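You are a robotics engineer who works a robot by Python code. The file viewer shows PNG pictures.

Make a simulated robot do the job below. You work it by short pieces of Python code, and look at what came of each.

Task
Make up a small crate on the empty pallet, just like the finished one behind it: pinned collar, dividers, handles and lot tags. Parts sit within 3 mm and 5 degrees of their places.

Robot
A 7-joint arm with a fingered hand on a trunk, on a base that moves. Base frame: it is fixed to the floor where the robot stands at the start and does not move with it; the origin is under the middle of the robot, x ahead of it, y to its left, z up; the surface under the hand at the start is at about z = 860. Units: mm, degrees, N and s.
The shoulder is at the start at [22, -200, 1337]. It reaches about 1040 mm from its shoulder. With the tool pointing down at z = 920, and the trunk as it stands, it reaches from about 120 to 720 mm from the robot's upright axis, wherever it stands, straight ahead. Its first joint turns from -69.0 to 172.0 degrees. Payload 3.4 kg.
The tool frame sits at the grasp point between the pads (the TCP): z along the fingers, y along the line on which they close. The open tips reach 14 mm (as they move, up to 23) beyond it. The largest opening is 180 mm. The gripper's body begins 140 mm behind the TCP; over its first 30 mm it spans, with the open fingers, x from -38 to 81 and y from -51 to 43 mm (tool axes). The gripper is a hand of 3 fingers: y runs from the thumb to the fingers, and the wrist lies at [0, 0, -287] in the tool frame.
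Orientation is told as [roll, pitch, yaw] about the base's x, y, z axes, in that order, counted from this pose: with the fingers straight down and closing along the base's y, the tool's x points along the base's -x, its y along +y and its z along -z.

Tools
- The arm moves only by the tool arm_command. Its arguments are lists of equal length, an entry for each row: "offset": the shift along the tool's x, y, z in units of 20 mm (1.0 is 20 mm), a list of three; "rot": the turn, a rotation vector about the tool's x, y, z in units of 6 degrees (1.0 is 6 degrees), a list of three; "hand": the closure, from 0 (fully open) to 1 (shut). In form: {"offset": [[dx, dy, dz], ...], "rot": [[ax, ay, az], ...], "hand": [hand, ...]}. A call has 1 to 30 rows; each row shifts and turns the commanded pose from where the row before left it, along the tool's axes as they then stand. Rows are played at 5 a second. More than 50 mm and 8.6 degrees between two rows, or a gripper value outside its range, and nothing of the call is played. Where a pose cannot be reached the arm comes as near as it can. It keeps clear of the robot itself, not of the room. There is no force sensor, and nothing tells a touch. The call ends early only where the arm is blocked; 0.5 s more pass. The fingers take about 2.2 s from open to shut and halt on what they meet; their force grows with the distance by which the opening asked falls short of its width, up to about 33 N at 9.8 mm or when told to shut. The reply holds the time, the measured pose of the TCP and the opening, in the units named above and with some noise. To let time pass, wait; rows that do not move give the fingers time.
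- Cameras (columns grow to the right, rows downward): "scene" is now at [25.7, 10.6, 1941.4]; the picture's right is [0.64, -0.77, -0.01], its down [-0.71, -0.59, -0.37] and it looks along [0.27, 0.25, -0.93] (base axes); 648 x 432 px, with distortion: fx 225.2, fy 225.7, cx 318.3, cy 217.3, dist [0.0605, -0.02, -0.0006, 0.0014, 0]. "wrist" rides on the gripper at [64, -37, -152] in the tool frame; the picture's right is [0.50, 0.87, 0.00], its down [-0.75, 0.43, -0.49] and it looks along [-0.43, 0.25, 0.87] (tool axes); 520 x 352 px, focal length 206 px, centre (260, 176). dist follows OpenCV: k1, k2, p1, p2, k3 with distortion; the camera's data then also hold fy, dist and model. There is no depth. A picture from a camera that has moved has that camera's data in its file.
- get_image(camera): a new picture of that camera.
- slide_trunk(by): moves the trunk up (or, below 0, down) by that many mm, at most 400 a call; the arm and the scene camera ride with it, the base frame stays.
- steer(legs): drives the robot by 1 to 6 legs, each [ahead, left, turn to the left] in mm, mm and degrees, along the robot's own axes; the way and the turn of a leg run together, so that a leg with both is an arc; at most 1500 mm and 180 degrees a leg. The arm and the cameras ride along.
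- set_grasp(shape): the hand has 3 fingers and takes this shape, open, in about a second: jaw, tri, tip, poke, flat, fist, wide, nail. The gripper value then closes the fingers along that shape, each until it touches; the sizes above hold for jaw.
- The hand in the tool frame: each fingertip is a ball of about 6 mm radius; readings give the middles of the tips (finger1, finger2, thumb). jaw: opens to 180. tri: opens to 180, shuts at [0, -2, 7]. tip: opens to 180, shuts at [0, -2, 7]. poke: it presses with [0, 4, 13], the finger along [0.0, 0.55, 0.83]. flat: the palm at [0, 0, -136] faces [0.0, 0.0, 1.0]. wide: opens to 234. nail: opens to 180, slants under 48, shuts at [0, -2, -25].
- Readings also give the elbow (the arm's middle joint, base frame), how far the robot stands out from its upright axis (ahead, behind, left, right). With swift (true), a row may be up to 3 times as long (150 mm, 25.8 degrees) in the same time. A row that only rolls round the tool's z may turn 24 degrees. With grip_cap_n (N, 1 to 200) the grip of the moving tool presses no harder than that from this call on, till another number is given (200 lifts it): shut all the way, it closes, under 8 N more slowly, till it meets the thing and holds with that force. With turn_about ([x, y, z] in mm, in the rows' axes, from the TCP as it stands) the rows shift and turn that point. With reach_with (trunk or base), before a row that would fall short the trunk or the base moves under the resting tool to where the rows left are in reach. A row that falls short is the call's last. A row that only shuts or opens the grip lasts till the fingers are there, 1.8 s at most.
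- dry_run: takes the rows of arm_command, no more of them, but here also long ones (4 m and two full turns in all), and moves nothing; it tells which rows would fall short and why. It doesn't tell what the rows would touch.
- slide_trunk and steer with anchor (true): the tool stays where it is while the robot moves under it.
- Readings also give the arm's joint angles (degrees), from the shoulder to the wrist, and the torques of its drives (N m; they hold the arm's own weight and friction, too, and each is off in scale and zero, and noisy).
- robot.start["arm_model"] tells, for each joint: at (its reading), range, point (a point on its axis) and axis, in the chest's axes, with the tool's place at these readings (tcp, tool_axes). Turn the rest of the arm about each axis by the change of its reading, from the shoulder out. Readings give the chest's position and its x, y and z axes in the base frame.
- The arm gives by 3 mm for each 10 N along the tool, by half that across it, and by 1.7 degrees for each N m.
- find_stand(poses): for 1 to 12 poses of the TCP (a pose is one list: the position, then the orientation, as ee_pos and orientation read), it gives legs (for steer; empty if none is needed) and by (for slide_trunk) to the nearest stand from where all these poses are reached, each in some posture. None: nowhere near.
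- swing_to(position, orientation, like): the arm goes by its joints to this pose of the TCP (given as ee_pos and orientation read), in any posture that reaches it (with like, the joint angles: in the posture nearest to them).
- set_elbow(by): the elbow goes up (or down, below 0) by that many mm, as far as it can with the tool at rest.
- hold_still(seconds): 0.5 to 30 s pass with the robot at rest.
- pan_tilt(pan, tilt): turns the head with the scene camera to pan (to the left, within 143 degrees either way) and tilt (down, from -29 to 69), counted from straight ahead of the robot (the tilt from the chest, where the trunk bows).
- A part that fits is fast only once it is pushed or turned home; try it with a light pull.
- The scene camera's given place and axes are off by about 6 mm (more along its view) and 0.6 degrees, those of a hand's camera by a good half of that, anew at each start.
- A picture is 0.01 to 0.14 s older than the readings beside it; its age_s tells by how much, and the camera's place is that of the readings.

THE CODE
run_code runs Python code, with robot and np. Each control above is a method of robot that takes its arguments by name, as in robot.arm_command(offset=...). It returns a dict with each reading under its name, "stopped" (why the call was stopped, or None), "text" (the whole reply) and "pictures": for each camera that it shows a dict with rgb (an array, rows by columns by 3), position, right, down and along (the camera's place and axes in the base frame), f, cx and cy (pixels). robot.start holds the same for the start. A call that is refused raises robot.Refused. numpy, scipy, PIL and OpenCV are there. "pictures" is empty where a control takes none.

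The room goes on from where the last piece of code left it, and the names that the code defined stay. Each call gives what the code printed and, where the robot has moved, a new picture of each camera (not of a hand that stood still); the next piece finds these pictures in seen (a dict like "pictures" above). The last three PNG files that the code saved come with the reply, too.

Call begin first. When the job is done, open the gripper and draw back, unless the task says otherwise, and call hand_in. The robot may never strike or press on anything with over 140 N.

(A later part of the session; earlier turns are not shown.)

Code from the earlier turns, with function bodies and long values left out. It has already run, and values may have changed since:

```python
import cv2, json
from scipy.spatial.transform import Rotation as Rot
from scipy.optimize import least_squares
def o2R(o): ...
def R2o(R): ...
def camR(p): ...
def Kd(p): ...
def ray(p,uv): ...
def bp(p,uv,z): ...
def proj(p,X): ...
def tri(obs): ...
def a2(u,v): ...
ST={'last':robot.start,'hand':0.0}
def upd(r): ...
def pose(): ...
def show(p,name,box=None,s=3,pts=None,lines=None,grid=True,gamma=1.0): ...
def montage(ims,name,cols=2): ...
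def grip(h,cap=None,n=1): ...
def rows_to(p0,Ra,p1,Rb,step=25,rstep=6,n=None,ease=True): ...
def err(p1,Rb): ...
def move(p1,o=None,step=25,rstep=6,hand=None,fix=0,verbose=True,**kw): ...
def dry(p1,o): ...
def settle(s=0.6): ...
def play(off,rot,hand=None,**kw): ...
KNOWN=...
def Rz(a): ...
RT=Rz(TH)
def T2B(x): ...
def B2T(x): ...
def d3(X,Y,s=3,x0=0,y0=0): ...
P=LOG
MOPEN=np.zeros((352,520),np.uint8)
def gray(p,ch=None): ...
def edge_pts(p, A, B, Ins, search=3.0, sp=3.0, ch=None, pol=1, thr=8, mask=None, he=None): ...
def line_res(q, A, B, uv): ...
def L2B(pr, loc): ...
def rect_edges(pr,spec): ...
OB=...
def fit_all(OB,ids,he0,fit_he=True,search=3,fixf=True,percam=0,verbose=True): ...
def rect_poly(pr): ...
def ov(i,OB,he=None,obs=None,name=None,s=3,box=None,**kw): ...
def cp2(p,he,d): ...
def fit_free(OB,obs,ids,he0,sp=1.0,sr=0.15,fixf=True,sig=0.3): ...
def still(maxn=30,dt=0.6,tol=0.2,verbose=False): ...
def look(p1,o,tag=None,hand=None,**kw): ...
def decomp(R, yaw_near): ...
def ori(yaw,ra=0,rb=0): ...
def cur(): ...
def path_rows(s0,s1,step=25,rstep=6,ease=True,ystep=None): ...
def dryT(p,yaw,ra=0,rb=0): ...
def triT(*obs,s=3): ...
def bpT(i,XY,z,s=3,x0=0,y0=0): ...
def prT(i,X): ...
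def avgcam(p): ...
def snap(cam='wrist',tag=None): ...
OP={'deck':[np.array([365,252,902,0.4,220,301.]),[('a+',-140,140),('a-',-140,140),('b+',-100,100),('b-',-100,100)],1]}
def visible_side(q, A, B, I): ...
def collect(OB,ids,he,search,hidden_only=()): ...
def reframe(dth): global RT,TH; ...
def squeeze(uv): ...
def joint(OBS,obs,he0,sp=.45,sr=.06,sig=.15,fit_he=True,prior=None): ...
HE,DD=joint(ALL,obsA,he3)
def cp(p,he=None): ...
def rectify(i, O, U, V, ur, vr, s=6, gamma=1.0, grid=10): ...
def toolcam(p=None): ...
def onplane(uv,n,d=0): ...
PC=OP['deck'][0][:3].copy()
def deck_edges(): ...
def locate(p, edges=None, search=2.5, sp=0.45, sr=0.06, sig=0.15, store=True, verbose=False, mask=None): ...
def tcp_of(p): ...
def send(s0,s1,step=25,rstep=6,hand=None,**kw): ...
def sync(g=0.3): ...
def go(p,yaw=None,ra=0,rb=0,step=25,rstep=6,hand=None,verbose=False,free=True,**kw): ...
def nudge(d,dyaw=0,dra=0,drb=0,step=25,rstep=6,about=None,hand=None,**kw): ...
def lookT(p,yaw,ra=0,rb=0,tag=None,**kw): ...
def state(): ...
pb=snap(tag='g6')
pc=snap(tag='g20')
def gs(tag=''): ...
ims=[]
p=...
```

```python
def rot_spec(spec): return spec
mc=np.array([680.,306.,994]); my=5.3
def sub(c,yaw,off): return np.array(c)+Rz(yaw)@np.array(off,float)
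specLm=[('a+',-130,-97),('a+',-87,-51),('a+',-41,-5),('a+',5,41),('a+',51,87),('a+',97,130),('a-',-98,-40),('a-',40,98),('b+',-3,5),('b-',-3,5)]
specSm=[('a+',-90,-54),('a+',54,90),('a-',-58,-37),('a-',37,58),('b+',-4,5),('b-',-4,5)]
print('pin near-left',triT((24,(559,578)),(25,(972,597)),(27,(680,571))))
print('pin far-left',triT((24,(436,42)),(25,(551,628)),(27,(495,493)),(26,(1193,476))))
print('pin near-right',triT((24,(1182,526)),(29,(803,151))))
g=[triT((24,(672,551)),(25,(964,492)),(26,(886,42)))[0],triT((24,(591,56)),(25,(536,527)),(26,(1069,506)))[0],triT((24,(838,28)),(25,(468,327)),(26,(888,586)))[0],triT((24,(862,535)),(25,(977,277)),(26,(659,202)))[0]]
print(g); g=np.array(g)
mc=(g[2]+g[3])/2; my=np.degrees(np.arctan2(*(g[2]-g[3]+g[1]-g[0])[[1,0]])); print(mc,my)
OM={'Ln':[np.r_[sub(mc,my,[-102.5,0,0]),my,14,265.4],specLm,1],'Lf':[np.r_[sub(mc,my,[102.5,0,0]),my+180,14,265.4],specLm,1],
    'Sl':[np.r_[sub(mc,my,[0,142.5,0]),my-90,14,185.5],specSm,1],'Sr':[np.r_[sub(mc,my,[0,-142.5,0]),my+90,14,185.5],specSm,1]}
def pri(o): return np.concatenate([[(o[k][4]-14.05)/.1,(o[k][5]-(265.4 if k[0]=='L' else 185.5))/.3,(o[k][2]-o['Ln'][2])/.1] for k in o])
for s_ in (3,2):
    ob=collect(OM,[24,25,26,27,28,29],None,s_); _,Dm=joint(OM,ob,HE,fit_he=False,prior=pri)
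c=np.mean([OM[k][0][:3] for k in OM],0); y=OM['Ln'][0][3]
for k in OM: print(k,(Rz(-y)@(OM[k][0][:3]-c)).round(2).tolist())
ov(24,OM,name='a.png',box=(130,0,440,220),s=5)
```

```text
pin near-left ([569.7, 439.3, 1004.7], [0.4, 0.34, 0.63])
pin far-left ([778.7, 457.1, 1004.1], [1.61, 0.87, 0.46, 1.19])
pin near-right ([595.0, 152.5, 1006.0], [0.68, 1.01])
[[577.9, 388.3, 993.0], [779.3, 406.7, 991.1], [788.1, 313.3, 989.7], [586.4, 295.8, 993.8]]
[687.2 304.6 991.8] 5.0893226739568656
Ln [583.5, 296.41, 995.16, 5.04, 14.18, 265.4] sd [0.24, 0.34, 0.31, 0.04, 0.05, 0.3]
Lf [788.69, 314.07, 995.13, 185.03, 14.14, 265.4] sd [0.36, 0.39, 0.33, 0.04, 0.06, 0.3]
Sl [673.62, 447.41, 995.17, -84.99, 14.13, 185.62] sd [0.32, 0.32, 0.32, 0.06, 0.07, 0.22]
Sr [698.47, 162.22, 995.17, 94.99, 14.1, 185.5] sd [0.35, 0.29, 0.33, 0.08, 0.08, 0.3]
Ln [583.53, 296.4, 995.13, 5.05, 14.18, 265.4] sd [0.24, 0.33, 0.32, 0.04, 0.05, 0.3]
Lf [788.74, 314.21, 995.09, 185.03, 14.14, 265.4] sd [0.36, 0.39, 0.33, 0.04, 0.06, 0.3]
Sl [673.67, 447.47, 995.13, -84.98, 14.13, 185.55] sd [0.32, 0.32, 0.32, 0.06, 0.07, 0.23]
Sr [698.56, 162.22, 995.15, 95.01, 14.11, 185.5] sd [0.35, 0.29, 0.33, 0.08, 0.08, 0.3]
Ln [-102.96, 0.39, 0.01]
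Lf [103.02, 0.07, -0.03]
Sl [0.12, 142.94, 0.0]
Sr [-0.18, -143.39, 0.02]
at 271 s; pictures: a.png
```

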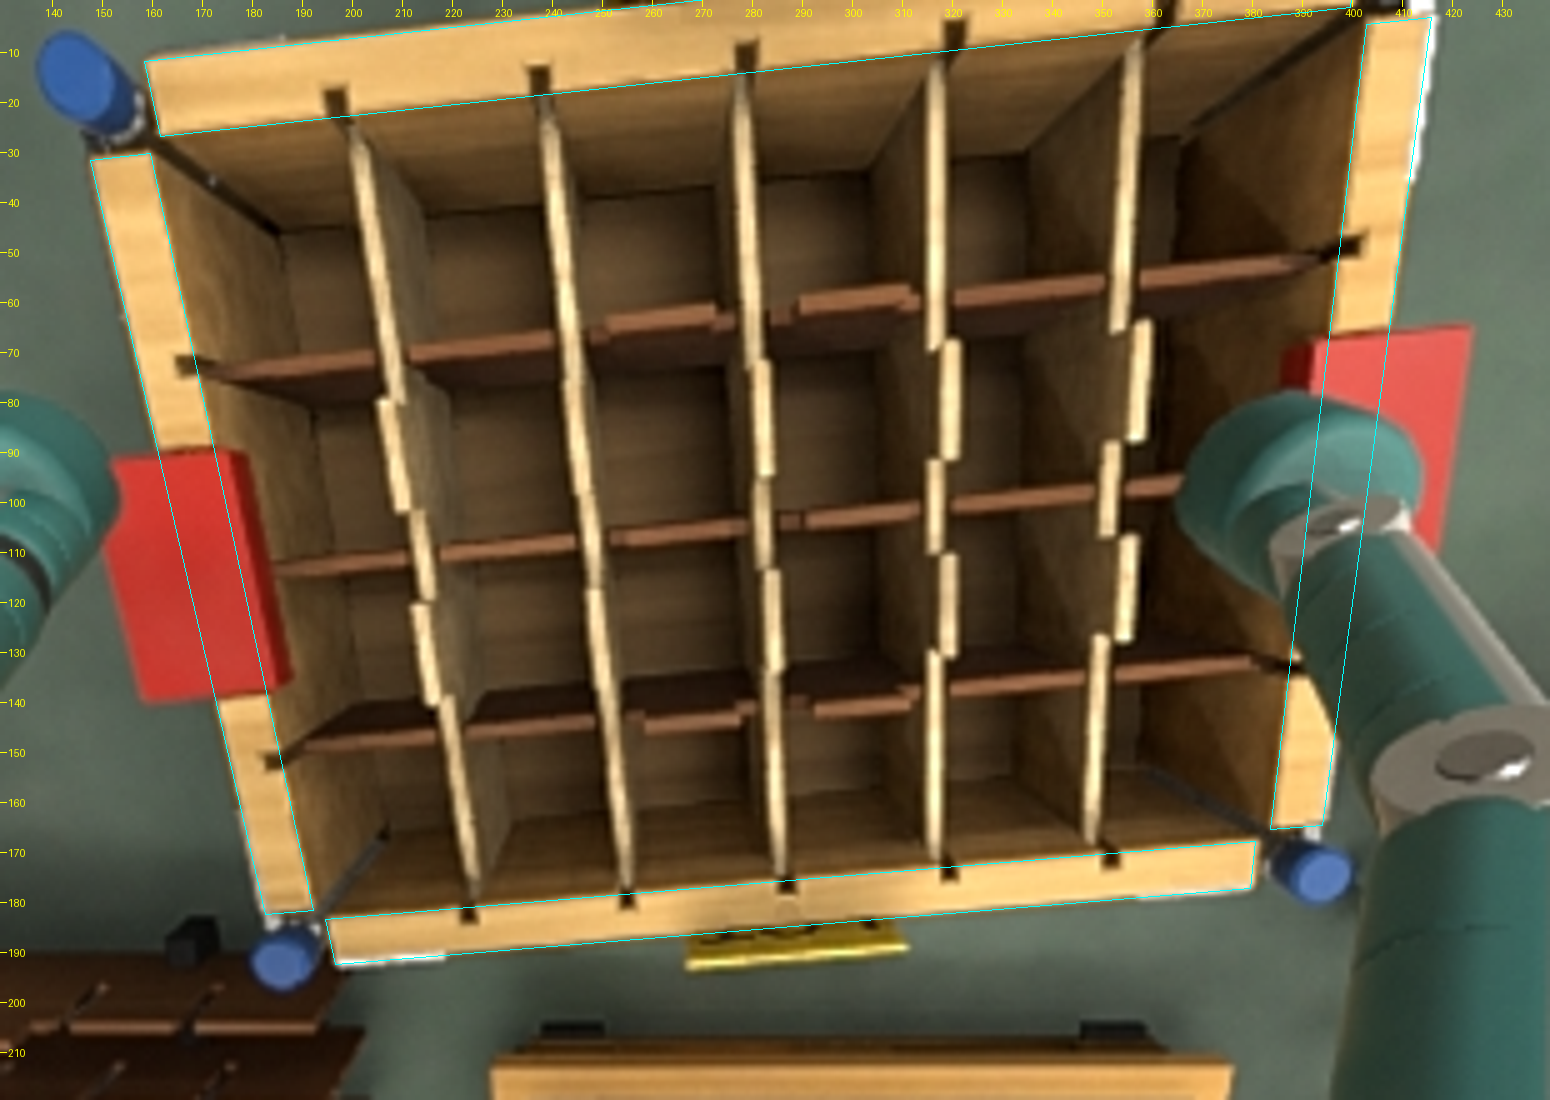

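```python
def fmask(p):
    im=p['rgb'].astype(int); r,g,b=im[...,0],im[...,1],im[...,2]
    m=((b-r>18)&(g-r>22)&(g>b-12)&((g-r)>0.33*g)).astype(np.uint8)
    m=cv2.morphologyEx(m,cv2.MORPH_OPEN,np.ones((3,3),np.uint8))
    m=cv2.morphologyEx(m,cv2.MORPH_CLOSE,np.ones((9,9),np.uint8))
    tips=np.array(p['read']['fingertips']); rr=np.linalg.norm(tips[:,:2],axis=1)
    if rr.min()>85: return MOPEN
    # grey backs of the proximal links
    kl=163-(rr[2]-3)*1.75; kr=353+(rr[0]-3)*1.4
    cv2.fillPoly(m,[np.array([(kl-20,146),(kl+20,150),(kl+22,190),(175-rr[2],352),(max(0,72-rr[2]*.6),352)],np.int32)],1)
    cv2.fillPoly(m,[np.array([(kr-22,150),(kr+22,148),(445+rr[0]*.4,352),(352,352),(kr-18,200)],np.int32)],1)
    cv2.fillPoly(m,[np.array([(250,200),(270,200),(277,352),(241,352)],np.int32)],1)
    return cv2.dilate(m,np.ones((5,5),np.uint8))
_snap2=snap
def snap(cam='wrist',tag=None):
    p=_snap2(cam,tag)
    if cam=='wrist': p['mask']=fmask(p)
    return p
def E(A,B,I,pol=1,ch=None,vis=None,w=1.,name=''): return dict(P=np.array([A,B,I],float),pol=pol,ch=ch,vis=vis,w=w,name=name)
def wall_model(kind):
    hl=132.7 if kind=='L' else 92.75; t=7.05; H=90; M=[]
    gr=[-92,-46,0,46,92] if kind=='L' else [-49,49]; pl=100 if kind=='L' else 61
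    segs=[(-130,-97),(-87,-51),(-41,-5),(5,41),(51,87),(97,130)] if kind=='L' else [(-90,-54),(54,90),(-44,-33),(33,44)]
    for lo,hi in segs: M.append(E([t,lo,0],[t,hi,0],[0,lo,0],name='in'))
    for lo,hi in ([(-97,-38),(38,97),(-24,24)] if kind=='L' else [(-58,-33),(33,58)]): M.append(E([-t,lo,0],[-t,hi,0],[0,lo,0],name='out'))
    for s in (1,-1):
        M.append(E([-4,s*hl,0],[5,s*hl,0],[0,0,0],name='end'))
        for g in gr: M.append(E([3.2,g+s*2.5,0],[6.2,g+s*2.5,0],[4.5,g+s*8,0],name='gr',w=.7))
        M.append(E([-t,s*(pl-3),-H],[-t,s*(54 if kind=='L' else 3),-H],[-t,0,-40],pol=1,ch='rb',vis=[-1,0,0],name='obot'))
        M.append(E([-t-.7,s*pl,-8],[-t-.7,s*pl,-82],[-t,0,-40],pol=1,ch='rb',vis=[-1,0,0],name='plate',w=.5))
        for lo,hi in ([(97,130),(52,86),(6,40)] if kind=='L' else [(55,90),(6,43)]):
            M.append(E([t,s*lo,-H],[t,s*hi,-H],[t,0,-40],pol=1,ch='rb',vis=[1,0,0],name='ibot'))
        M.append(E([t,s*hl,-8],[t,s*hl,-82],[t,0,-40],pol=1,ch='rb',vis=[1,0,0],name='iend',w=.5))
    if kind=='S':
        for lo,hi in [(-27,-5),(5,27)]: M.append(E([t,lo,-10],[t,hi,-10],[0,lo,-10],name='nin',w=.5))
        M.append(E([-t,-27,-10],[-t,27,-10],[0,0,-10],name='nout',w=.5))
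    return M
ML,MS=wall_model('L'),wall_model('S')
def X2R(x): return Rot.from_rotvec(np.radians([x[4],x[5],0])).as_matrix()@Rz(x[3])
def R2X(c,R,near=0):
    z=R[:,2]; ax=np.cross([0,0,1],z); s=np.linalg.norm(ax); tv=ax/s*np.arctan2(s,z[2]) if s>1e-9 else np.zeros(3)
    Y=Rot.from_rotvec(-tv).as_matrix()@R; y=np.degrees(np.arctan2(Y[1,0],Y[0,0])); y+=360*np.round((near-y)/360)
    return np.r_[c,y,np.degrees(tv[:2])]
def W(x,loc): return np.array(loc,float)@X2R(x).T+x[:3]
def part_obs(p,M,x,search,skip=()):
    q=cp(p); ob=[]; cam=B2T(q['position'])
    for e in M:
        if e['name'] in skip: continue
        Pw=W(x,e['P'])
        if e['vis'] is not None and (cam-Pw[0])@(X2R(x)@e['vis'])<6: continue
        A,B,I=T2B(Pw)
        uv=edge_pts(p,A,B,I,search=search,pol=e['pol'],ch=e['ch'],sp=2.0,thr=e.get('thr',8))
        if len(uv)==0: continue
        if len(uv)<3: ob.append((e,uv.mean(0,keepdims=True),.4*e['w'])); continue
        ee,w=squeeze(uv)
        if ee is not None: ob.append((e,ee,w*e['w']))
    return ob
def fit_part(ps,M,x0,sd=(3,3,3,3,3,3),searches=(4,2.5,1.5),skip=(),sig=.15,verbose=True,name=None,box=None,s=3,gamma=1.):
    ps=ps if isinstance(ps,list) else [ps]
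    x=np.array(x0,float); x0=x.copy()
    for k,se in enumerate(searches):
        obs=[(cp(p),part_obs(p,M,x,se,skip)) for p in ps]
        sg=sig*(1+2*(k<len(searches)-1)*se/2)
        def f(x):
            R=X2R(x)
            r=[line_res(q,*T2B(e['P'][:2]@R.T+x[:3]),uv)*w/sg for q,ob in obs for e,uv,w in ob]
            r=np.concatenate(r) if r else np.zeros(0)
            return np.r_[r/(1+(r/2)**2)**.35,(x-x0)/sd]
        so=least_squares(f,x); x=so.x
    sdv=np.sqrt(np.diag(np.linalg.inv(so.jac.T@so.jac)))
    if verbose: print('fit',x.round(2).tolist(),'sd',sdv.round(2).tolist(),'n',len(so.fun)-6,'rms %.2f'%np.sqrt(np.mean(so.fun[:-6]**2)))
    fit_part.last=obs; fit_part.sd=sdv
    if name: draw_part(ps[0],M,x,name,box,s,obs[0][1],gamma=gamma)
    return x
def draw_part(p,M,x,name=None,box=None,s=3,ob=None,extra=(),gamma=1.):
    cam=B2T(cp(p)['position'])
    L=[prT(p,W(x,e['P'][:2])) for e in M if e['vis'] is None or (cam-W(x,e['P'][0]))@(X2R(x)@e['vis'])>0]
    L+=[prT(p,e) for e in extra]
    return show(p,name,box=box,s=s,lines=L,pts=None if not ob else np.concatenate([o[1] for o in ob]),gamma=gamma)
def in_tool(x,t):  # part pose relative to the hand pose t
    Rt=X2R(t); return Rt.T@(x[:3]-t[:3]),Rt.T@X2R(x)
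def from_tool(rel,t,near=0):
    Rt=X2R(t); return R2X(t[:3]+Rt@rel[0],Rt@rel[1],near)
def tool_for(rel,x,near):
    Rt=X2R(x)@rel[1].T; return R2X(x[:3]-Rt@rel[0],Rt,near)
nudge([0,0,6],step=3); still(dt=.5); state()
p=snap(); x=fit_part(p,ML,[550.5,-100.3,971,0,0,0]); rel=in_tool(x,tcp_of(p))
nudge([0,0,30],step=6); still(dt=.5); state()
p=snap(); x=fit_part(p,ML,from_tool(rel,tcp_of(p)),name='a.png',box=(150,0,400,280),s=4); rel=in_tool(x,tcp_of(p)); print(rel)
```

```text
t 272.7 tcp [ 556.9 -101.9  964.7  270.1    0.    -0.3] cmd [ 556.4 -100.7  964.2  270.1    0.    -0.1] w 19.7 tips [[4.9, 3.7, 5.2], [-4.7, 4.3, 3.9], [0.4, -17.5, 5.8]] tq [27.67, -2.88, 7.7, 0.26, 1.09, 0.51, 0.07]
fit [550.23, -100.1, 971.79, -0.19, -0.35, -0.78] sd [0.07, 0.15, 0.28, 0.04, 0.15, 0.08] n 38 rms 0.89
t 275.2 tcp [ 556.7 -102.3  994.4  270.2   -0.1   -0.3] cmd [ 556.4 -100.7  994.2  270.1    0.    -0.1] w 20.1 tips [[4.9, 3.7, 5.2], [-3.4, 3.9, 3.9], [0.4, -17.5, 5.8]] tq [28.23, -3.12, 7.55, 0.0, 0.94, 0.03, 0.08]
fit [550.41, -100.43, 1002.05, -0.13, 0.14, 1.08] sd [0.07, 0.15, 0.29, 0.04, 0.16, 0.08] n 38 rms 0.94
(array([-1.3, -6.7,  8. ]), array([[ 0., -1.,  0.],
       [ 1.,  0.,  0.],
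       [-0.,  0.,  1.]]))
at 275 s; pictures: scene, wrist, a.png
```

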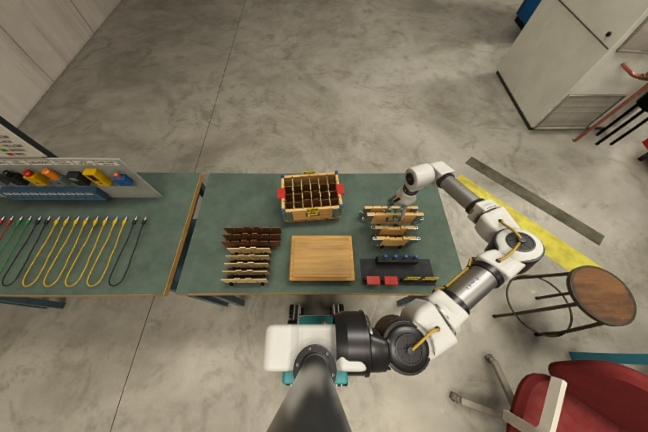

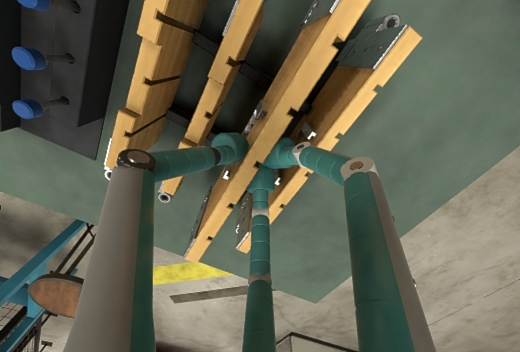

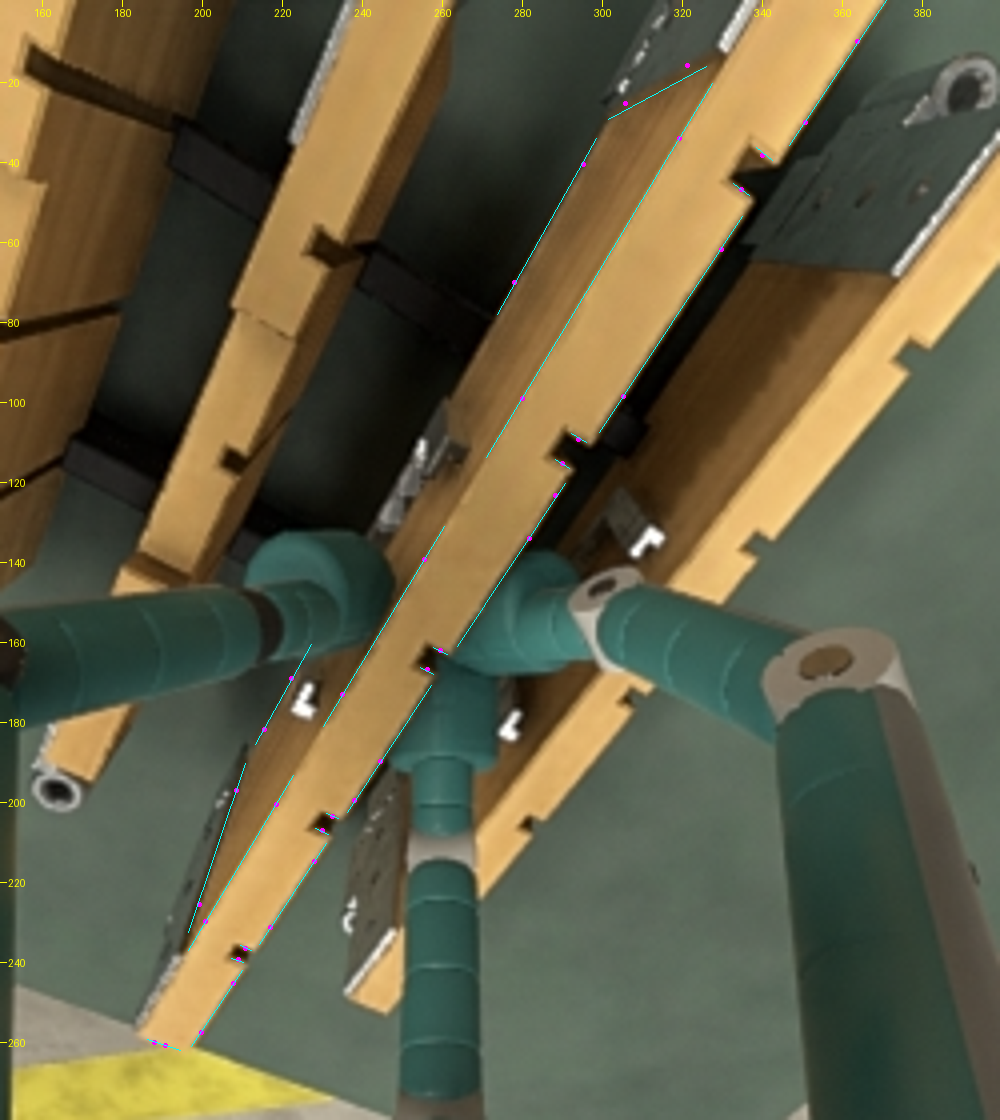

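```python
ML=[e for e in ML if e['name']!='plate']; MS=[e for e in MS if e['name']!='plate']
print(dryT([271,250,1090],270))
nudge([0,0,95],step=12); still(dt=.5); sync()
tgt=np.r_[PC+[-103,0,90],OP['deck'][0][3],0,0]
t=tool_for(rel,tgt+[-1,0,35,0,0,0],270); print(t)
go([t[0],t[1],1090],*t[3:],step=18,verbose=True)
go(t[:3],*t[3:],step=10,verbose=True)
p=snap(); locate(p,verbose=True)
x=fit_part(p,ML,from_tool(rel,tcp_of(p))); rel=in_tool(x,tcp_of(p)); print(x-tgt); gs()
draw_part(p,ML,x,'a.png',extra=[B2T(rect_poly(OP['deck'][0]))]);
```

```text
every row is in reach
[ 270.4  248.7 1022.5  270.2   -0.2   -1.4]
t 286.3 [ 271.8  250.1 1088.6  270.    -0.2   -1.4] off [ 1.4  1.4 -1.4 -0.2  0.  -0. ] j [115, 28, -107, 132, -78, 73, -81]
t 289.2 [ 271.   250.  1020.5  270.    -0.2   -1.4] off [ 0.5  1.3 -2.  -0.2  0.  -0. ] j [109, 26, -112, 132, -89, 69, -77]
loc 4 d [0.87, 0.18, -0.6, 0.01, -0.02, -0.01] res [ 0.4  1.6 -1.4 -0.9  0.2 -0.1  0.7 -1.7]
fit [265.18, 251.29, 1026.57, -0.59, -1.3, 2.69] sd [0.12, 0.18, 0.4, 0.07, 0.19, 0.1] n 34 rms 1.33
[ 0.6  1.2 31.2 -0.5 -1.3  2.7]
 w 20.1 tips [[4.0, 4.0, 5.6], [-3.4, 3.9, 3.9], [-0.6, -16.2, 4.5]]
at 289 s; pictures: scene, wrist, a.png
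```

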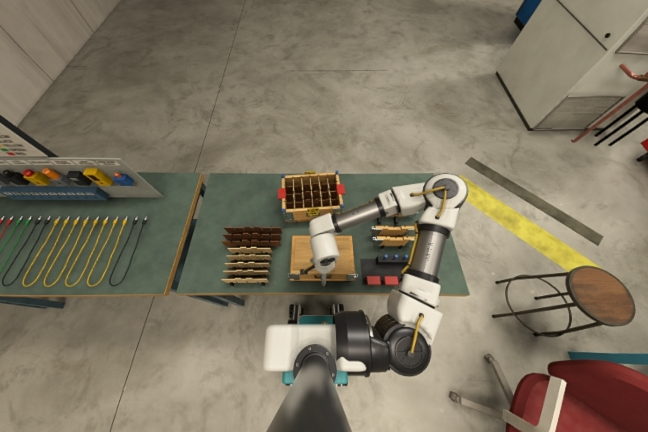

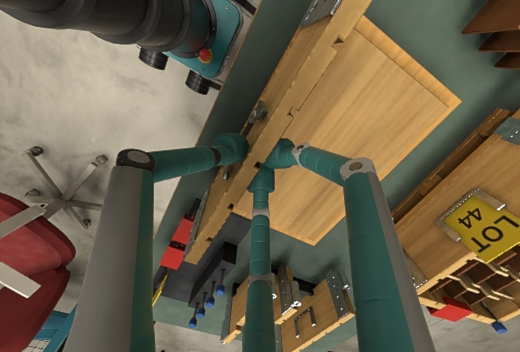

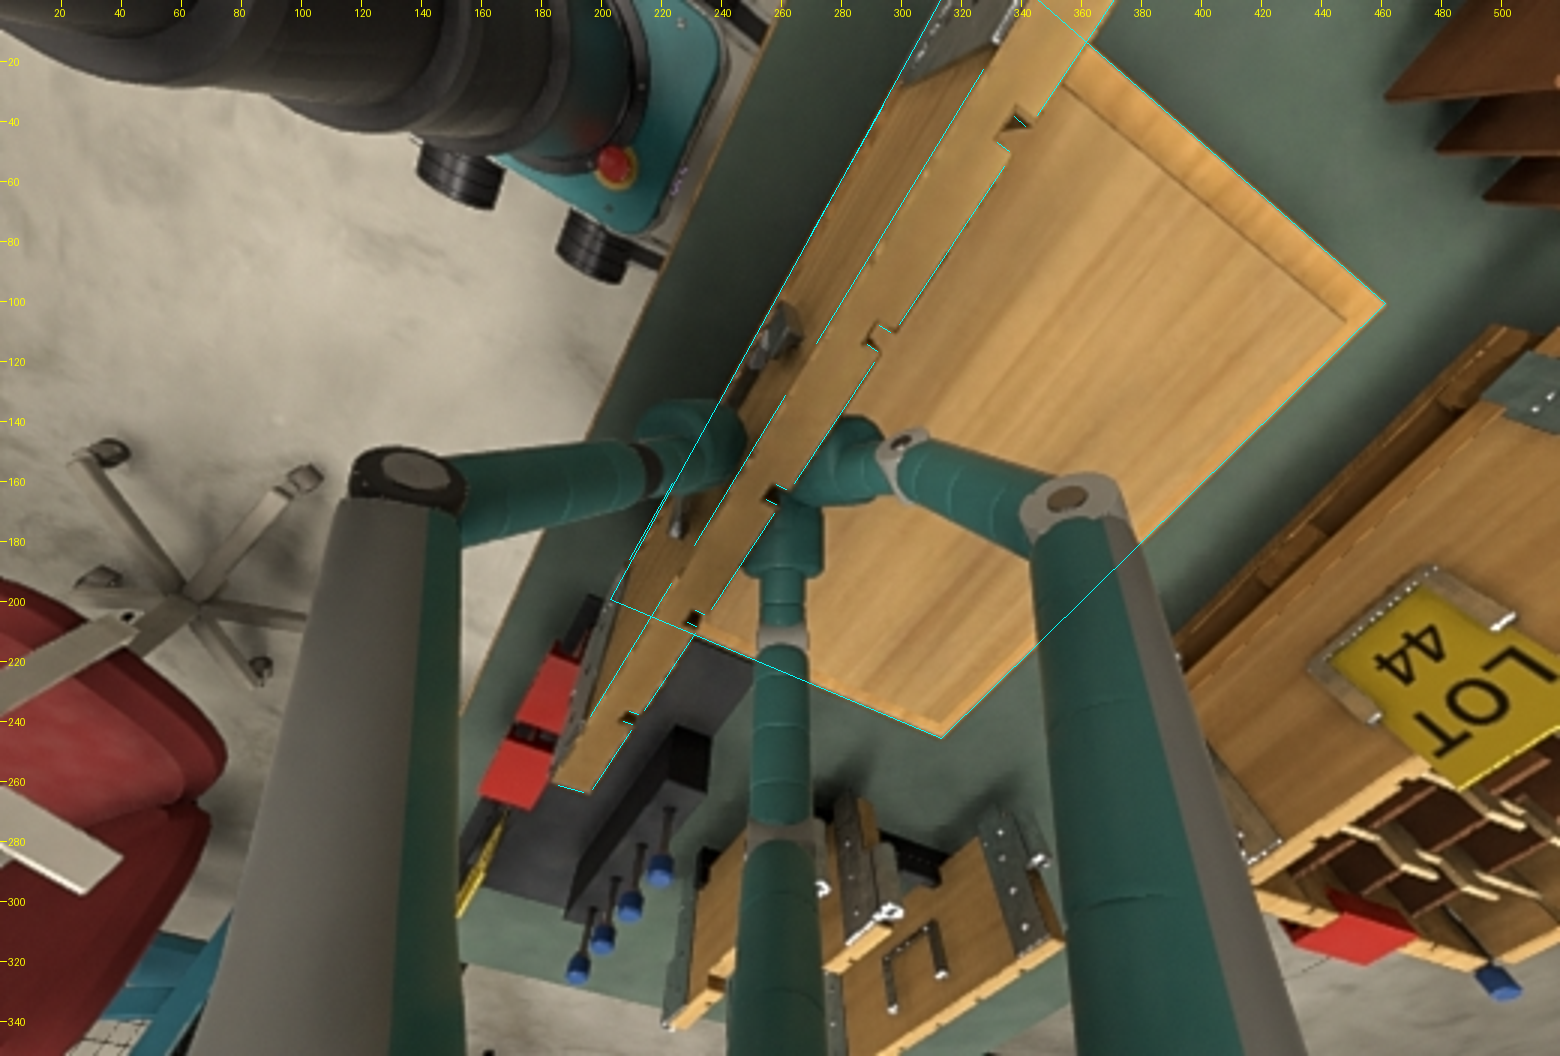

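```python
montage([show(P[-2],None,box=(170,0,380,280),s=3.7,gamma=.8),show(p,None,box=(170,0,380,280),s=3.7,gamma=.8)],'a.png')
```

```text
at 289 s; pictures: a.png
```

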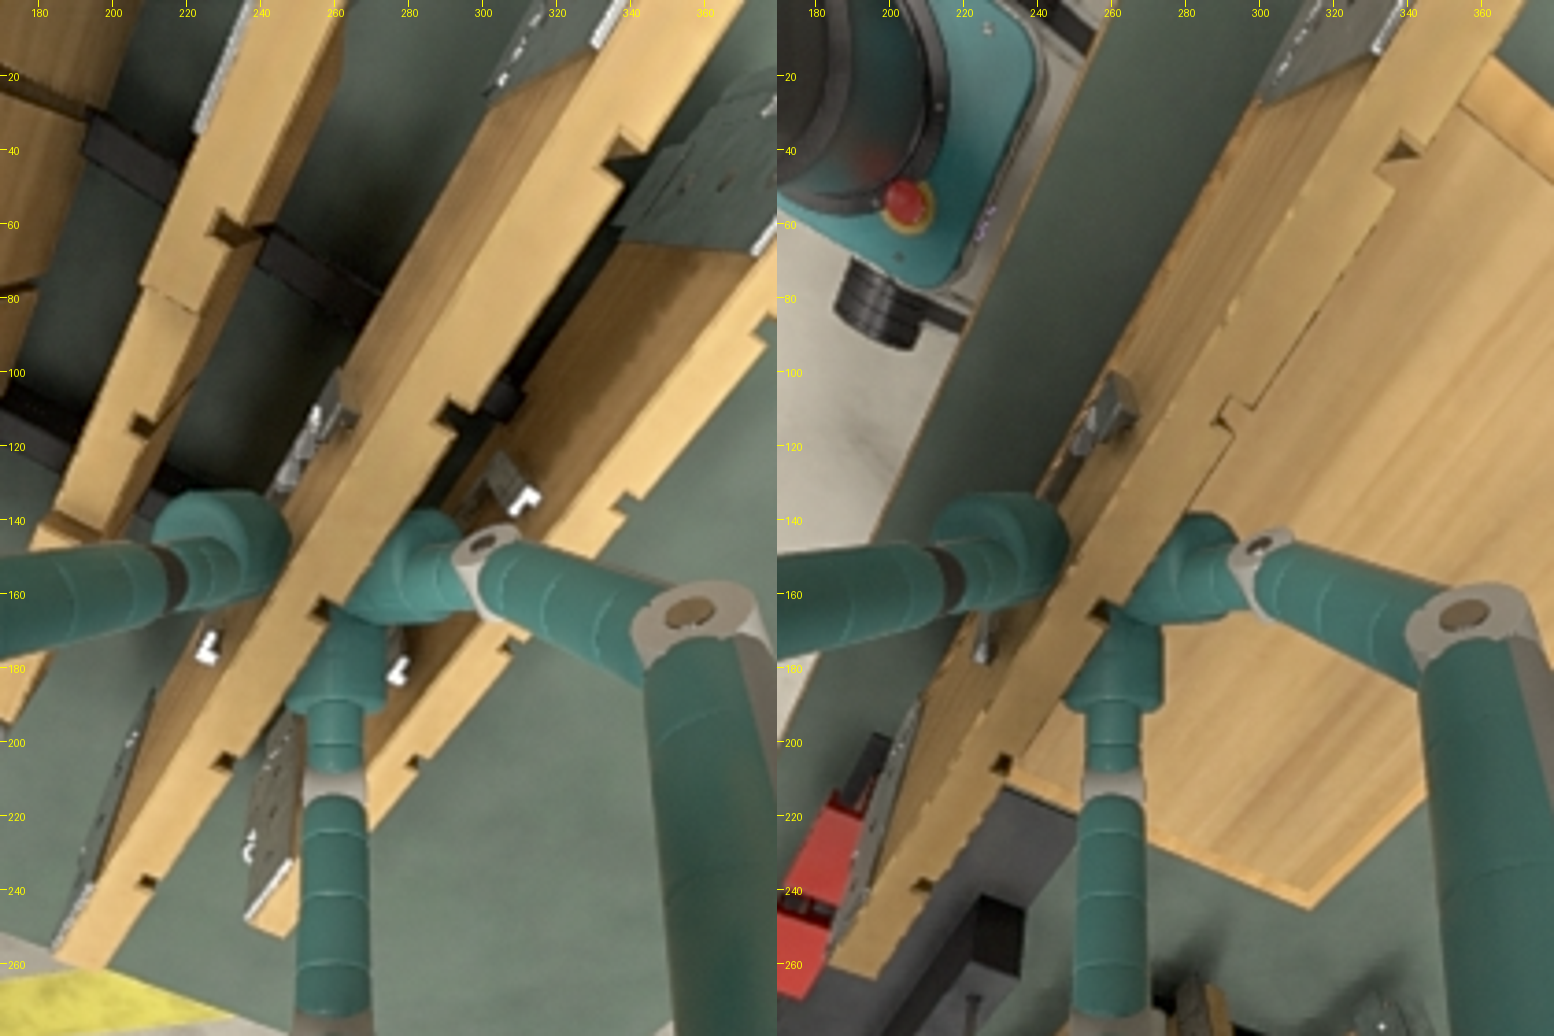

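```python
rel=in_tool(x*[1,1,1,1,1,0],tcp_of(p))
def hold_fit(M,rel,near=0,loc=True,edges=None,name=None,box=(150,0,400,290),s=3.6,**kw):
    p=snap()
    if loc: locate(p,edges,verbose=True)
    t=tcp_of(p)
    x=fit_part(p,M,from_tool(rel,t,near),name=name,box=box,s=s,**kw)
    return p,x,in_tool(x,t)
def deck_sides(sides,lim=None):
    sp={'a+':('a+',-140,140),'a-':('a-',-140,140),'b+':('b+',-85,85),'b-':('b-',-85,85)}
    return [(e,1,None) for e in rect_edges(OP['deck'][0],[sp[s] if isinstance(s,str) else s for s in sides])]
nudge([-22,0,0],step=6); still(dt=.5); sync()
p,x,rel=hold_fit(ML,rel,edges=deck_sides(['a+','b+','b-']),name='a.png'); print(x-tgt,cur())
```

```text
loc 3 d [0.15, 0.24, 0.05, 0.03, -0.03, -0.02] res [-0.4  0.1  0.3 -0.3  2.  -0.5]
fit [242.36, 250.82, 1026.15, -0.66, -1.72, 0.93] sd [0.12, 0.19, 0.42, 0.06, 0.2, 0.08] n 34 rms 1.36
[-22.2   0.8  30.8  -0.6  -1.7   0.9] [ 248.2  249.  1020.1  270.    -0.2   -1.4]
at 292 s; pictures: scene, wrist, a.png
```

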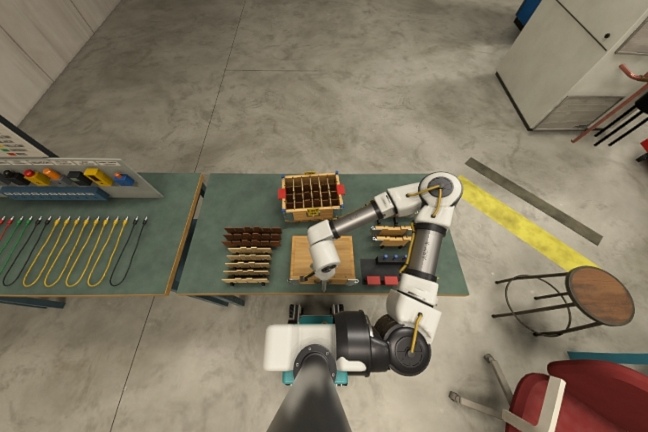

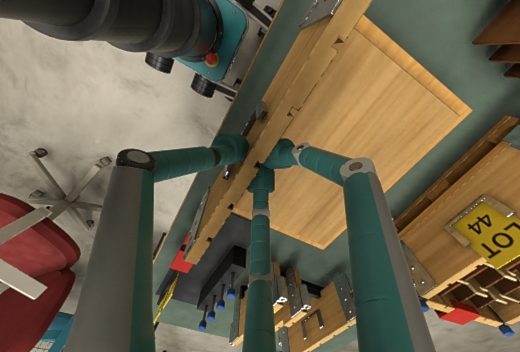

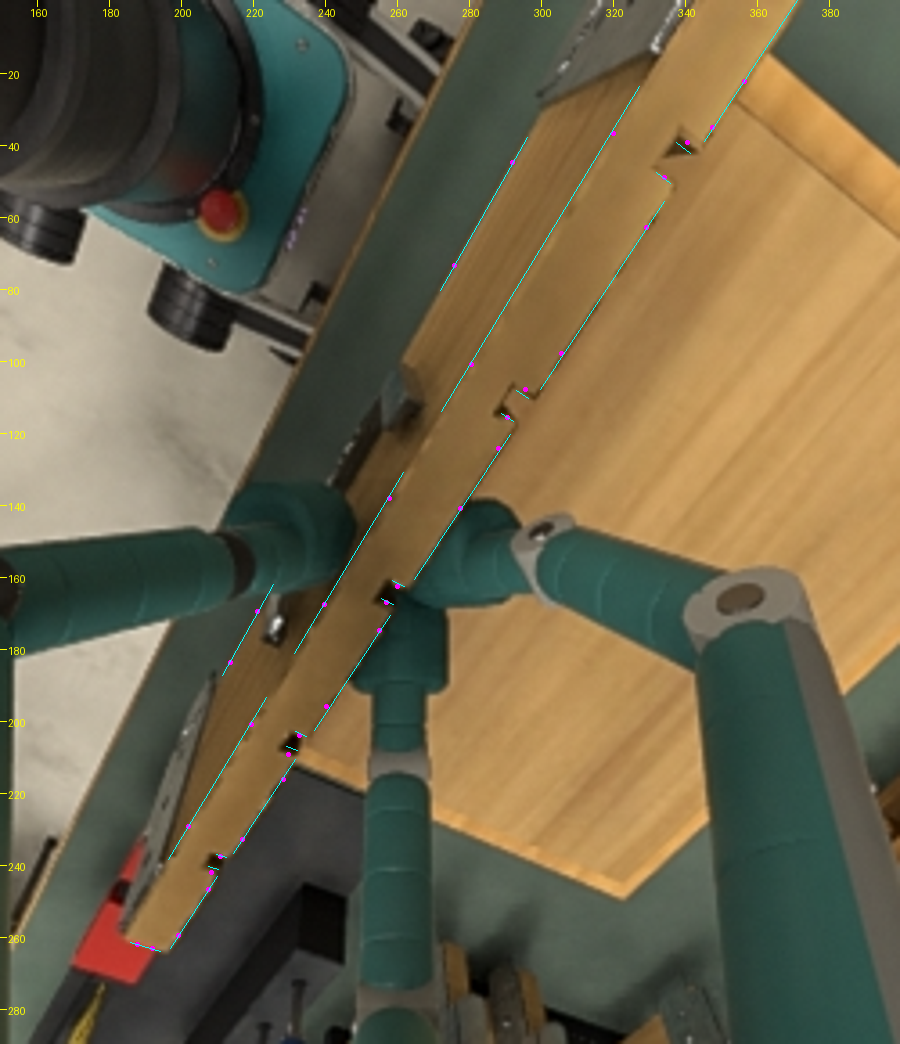

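```python
def servo_to(p,rel,xt,use=(1,1,1,1,1,1),step=6,wait=True):
    # move the hand by the difference between the pose wanted for part pose xt and the pose seen in picture p
    t=tcp_of(p); t1=tool_for(rel,xt,t[3]); d=(t1-t)*use
    nudge(d[:3],*d[3:],step=step)
    if wait: still(dt=.5)
    return d
print(servo_to(p,rel,tgt+[-1.5,0,18,0,0,0.9]))
p,x,rel2=hold_fit(ML,rel,edges=deck_sides(['a+','b+','b-']),skip=('obot',),sd=(3,3,3,3,3,.1)); print(x-tgt,cur())
rel=rel2
print(servo_to(p,rel,tgt+[-1.2,0,5,0,0,0.9],use=(1,1,1,1,0,0),step=3))
p,x,rel=hold_fit(ML,rel,edges=deck_sides(['a+','b+','b-']),skip=('obot',),sd=(3,3,3,3,3,.1),name='a.png'); print(x-tgt,cur()); state()
```

```text
[ 20.7  -0.5 -12.8   0.6   1.7  -0. ]
loc 3 d [0.25, -0.06, -0.23, 0.0, -0.02, -0.04] res [-0.4 -0.   0.4 -1.   1.7 -0.2]
fit [262.89, 250.61, 1014.56, 0.36, 0.14, 1.09] sd [0.14, 0.18, 0.46, 0.07, 0.22, 0.1] n 27 rms 1.38
[-1.7  0.6 19.2  0.4  0.1  1.1] [ 268.8  248.5 1008.8  270.6    1.3   -1.3]
[  0.5  -0.6 -14.2  -0.4  -0.   -0. ]
loc 3 d [-0.05, -0.05, -0.41, -0.0, 0.03, -0.03] res [-0.2  0.2  0.4 -0.8  0.7 -0.3]
fit [264.36, 252.19, 1005.07, -0.48, 0.26, 1.13] sd [0.42, 0.88, 1.81, 0.61, 2.81, 0.1] n 9 rms 1.55
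[-0.2  2.1  9.7 -0.4  0.3  1.1] [270.1 248.2 995.3 270.6   1.3  -1.3]
t 296.9 tcp [270.1 248.2 995.3 270.6   1.3  -1.3] cmd [269.7 247.9 994.4 270.3   1.5  -1.4] w 18.3 tips [[4.0, 5.4, 4.0], [-3.6, 7.3, 4.1], [0.3, -14.5, 5.0]] tq [24.48, 0.44, 5.42, 1.84, 0.58, 0.22, 0.01]
at 297 s; pictures: scene, wrist, a.png
```

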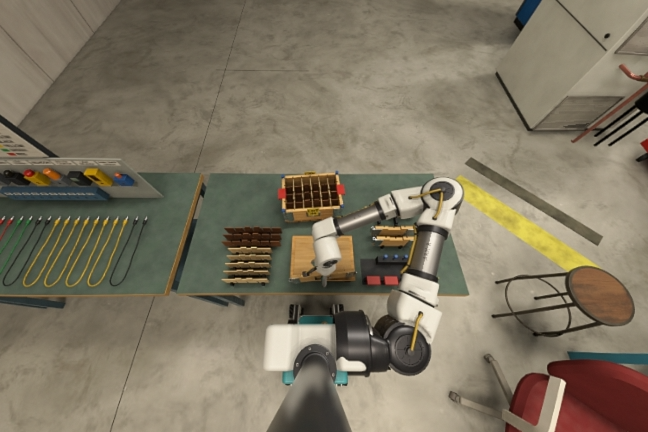

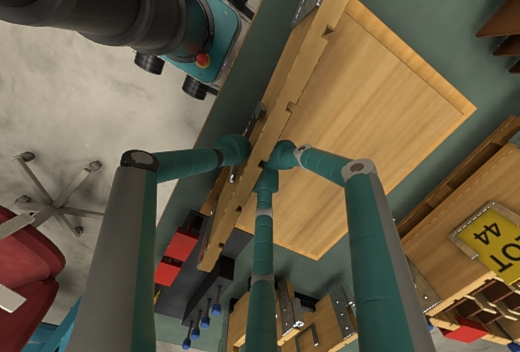

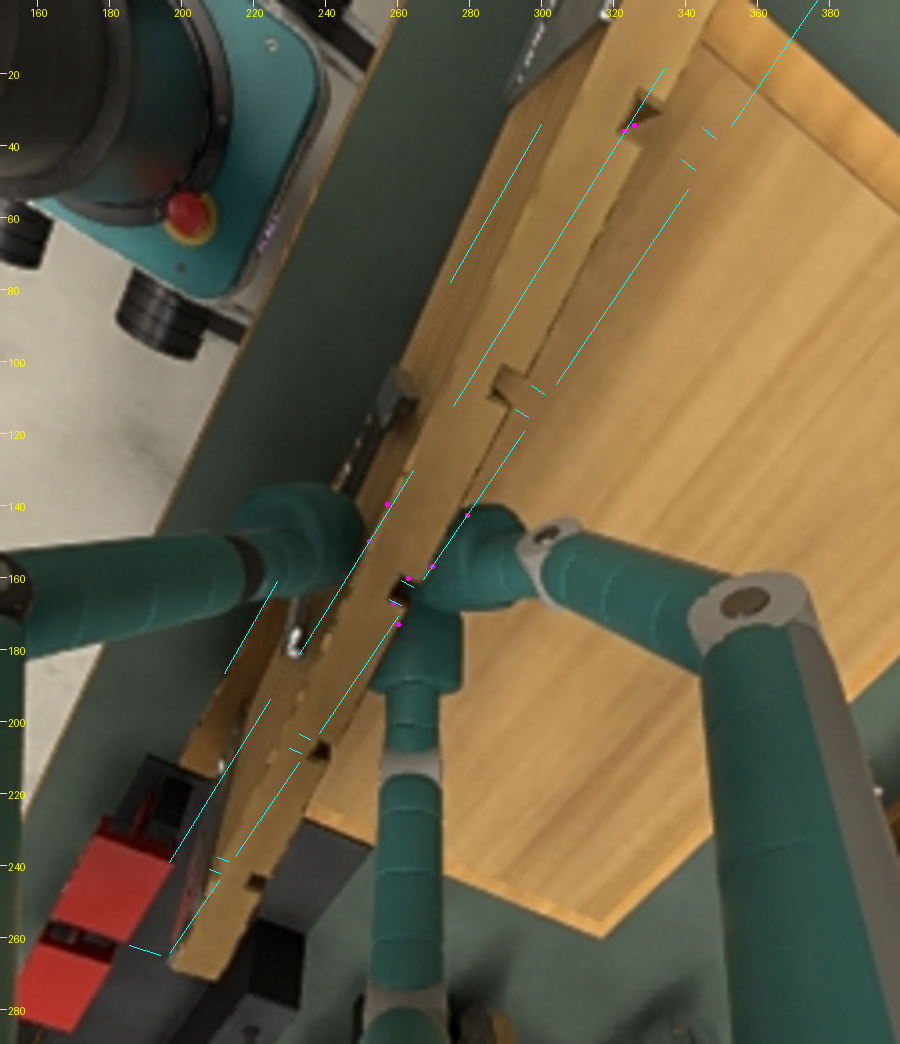

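```python
x0=x.copy(); x0[3]=5.5; x0[0]+=1
x=fit_part(p,ML,x0,searches=(5,4,2.5,1.5),skip=('obot',),sd=(3,3,3,3,3,.1)); print(x-tgt)
ex=[B2T(rect_poly(OP['deck'][0]))]
montage([draw_part(p,ML,x,None,box=(170,0,380,290),s=3.6,ob=fit_part.last[0][1],extra=ex,gamma=.7),show(p,None,box=(170,0,380,290),s=3.6,gamma=.7)],'a.png')
ps=snap('scene'); show(ps,'b.png',box=(275,225,375,300),s=12)
```

```text
fit [265.71, 251.47, 1001.2, 5.81, -2.7, 1.15] sd [0.11, 0.2, 0.44, 0.07, 0.23, 0.1] n 29 rms 1.47
[ 1.1  1.4  5.8  5.9 -2.7  1.2]
at 297 s; pictures: a.png, b.png
```

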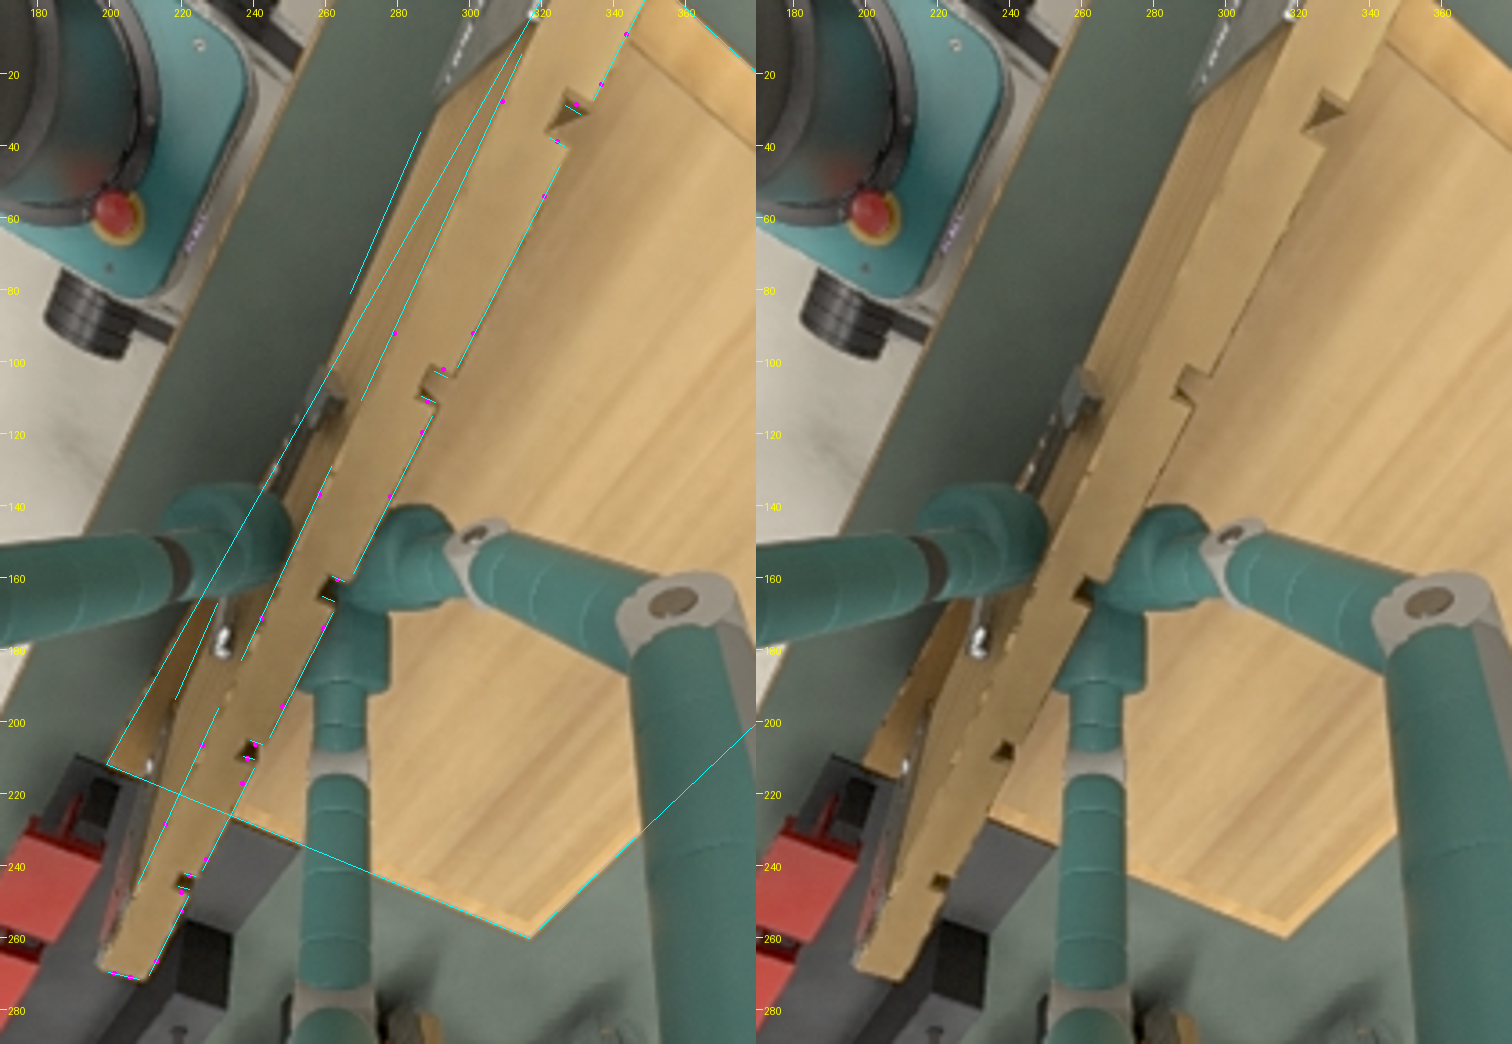

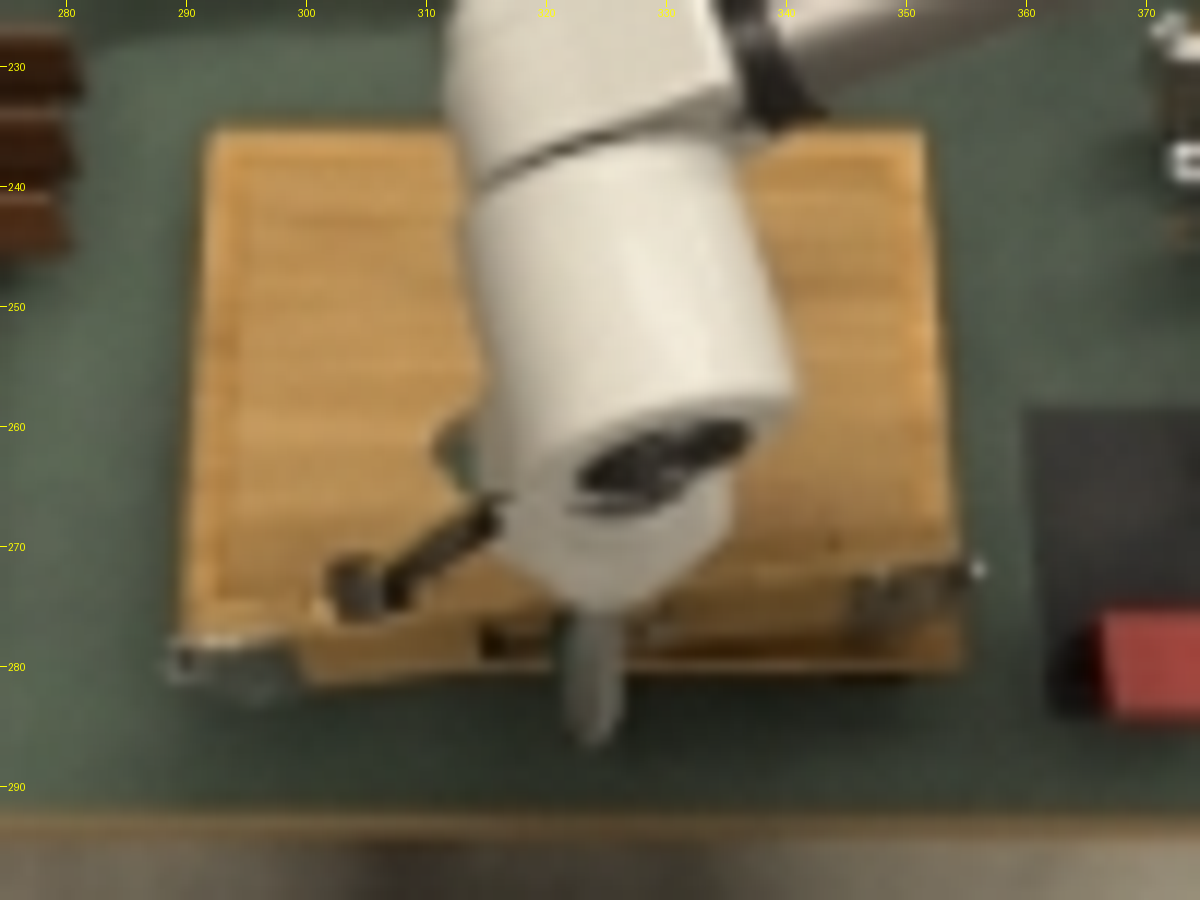

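```python
rel=in_tool(x,tcp_of(p))
nudge([0,0,30],step=5); still(dt=.5)
nudge([-28,0,0],step=6); still(dt=.5); sync(); gs()
p=snap(); locate(p,deck_sides(['a+','b+','b-']),verbose=True)
show(p,'a.png',box=(150,0,400,290),s=3.6,gamma=.7)
x=fit_part(p,ML,from_tool(rel,tcp_of(p)),searches=(6,4,2.5,1.5),name='b.png',box=(150,0,400,290),s=3.6,gamma=.7); print(x-tgt)
```

```text
w 18.3 tips [[4.4, 5.1, 4.6], [-3.6, 7.3, 4.1], [0.3, -14.5, 5.0]]
loc 3 d [0.24, -0.12, -0.36, 0.01, 0.0, -0.03] res [-0.1 -0.2  0.3 -1.1  0.4  0.4]
fit [236.93, 250.77, 1029.84, 6.1, -1.69, -0.44] sd [0.11, 0.19, 0.42, 0.06, 0.23, 0.07] n 33 rms 1.46
[-27.6   0.7  34.5   6.2  -1.7  -0.4]
at 302 s; pictures: scene, wrist, a.png, b.png
```

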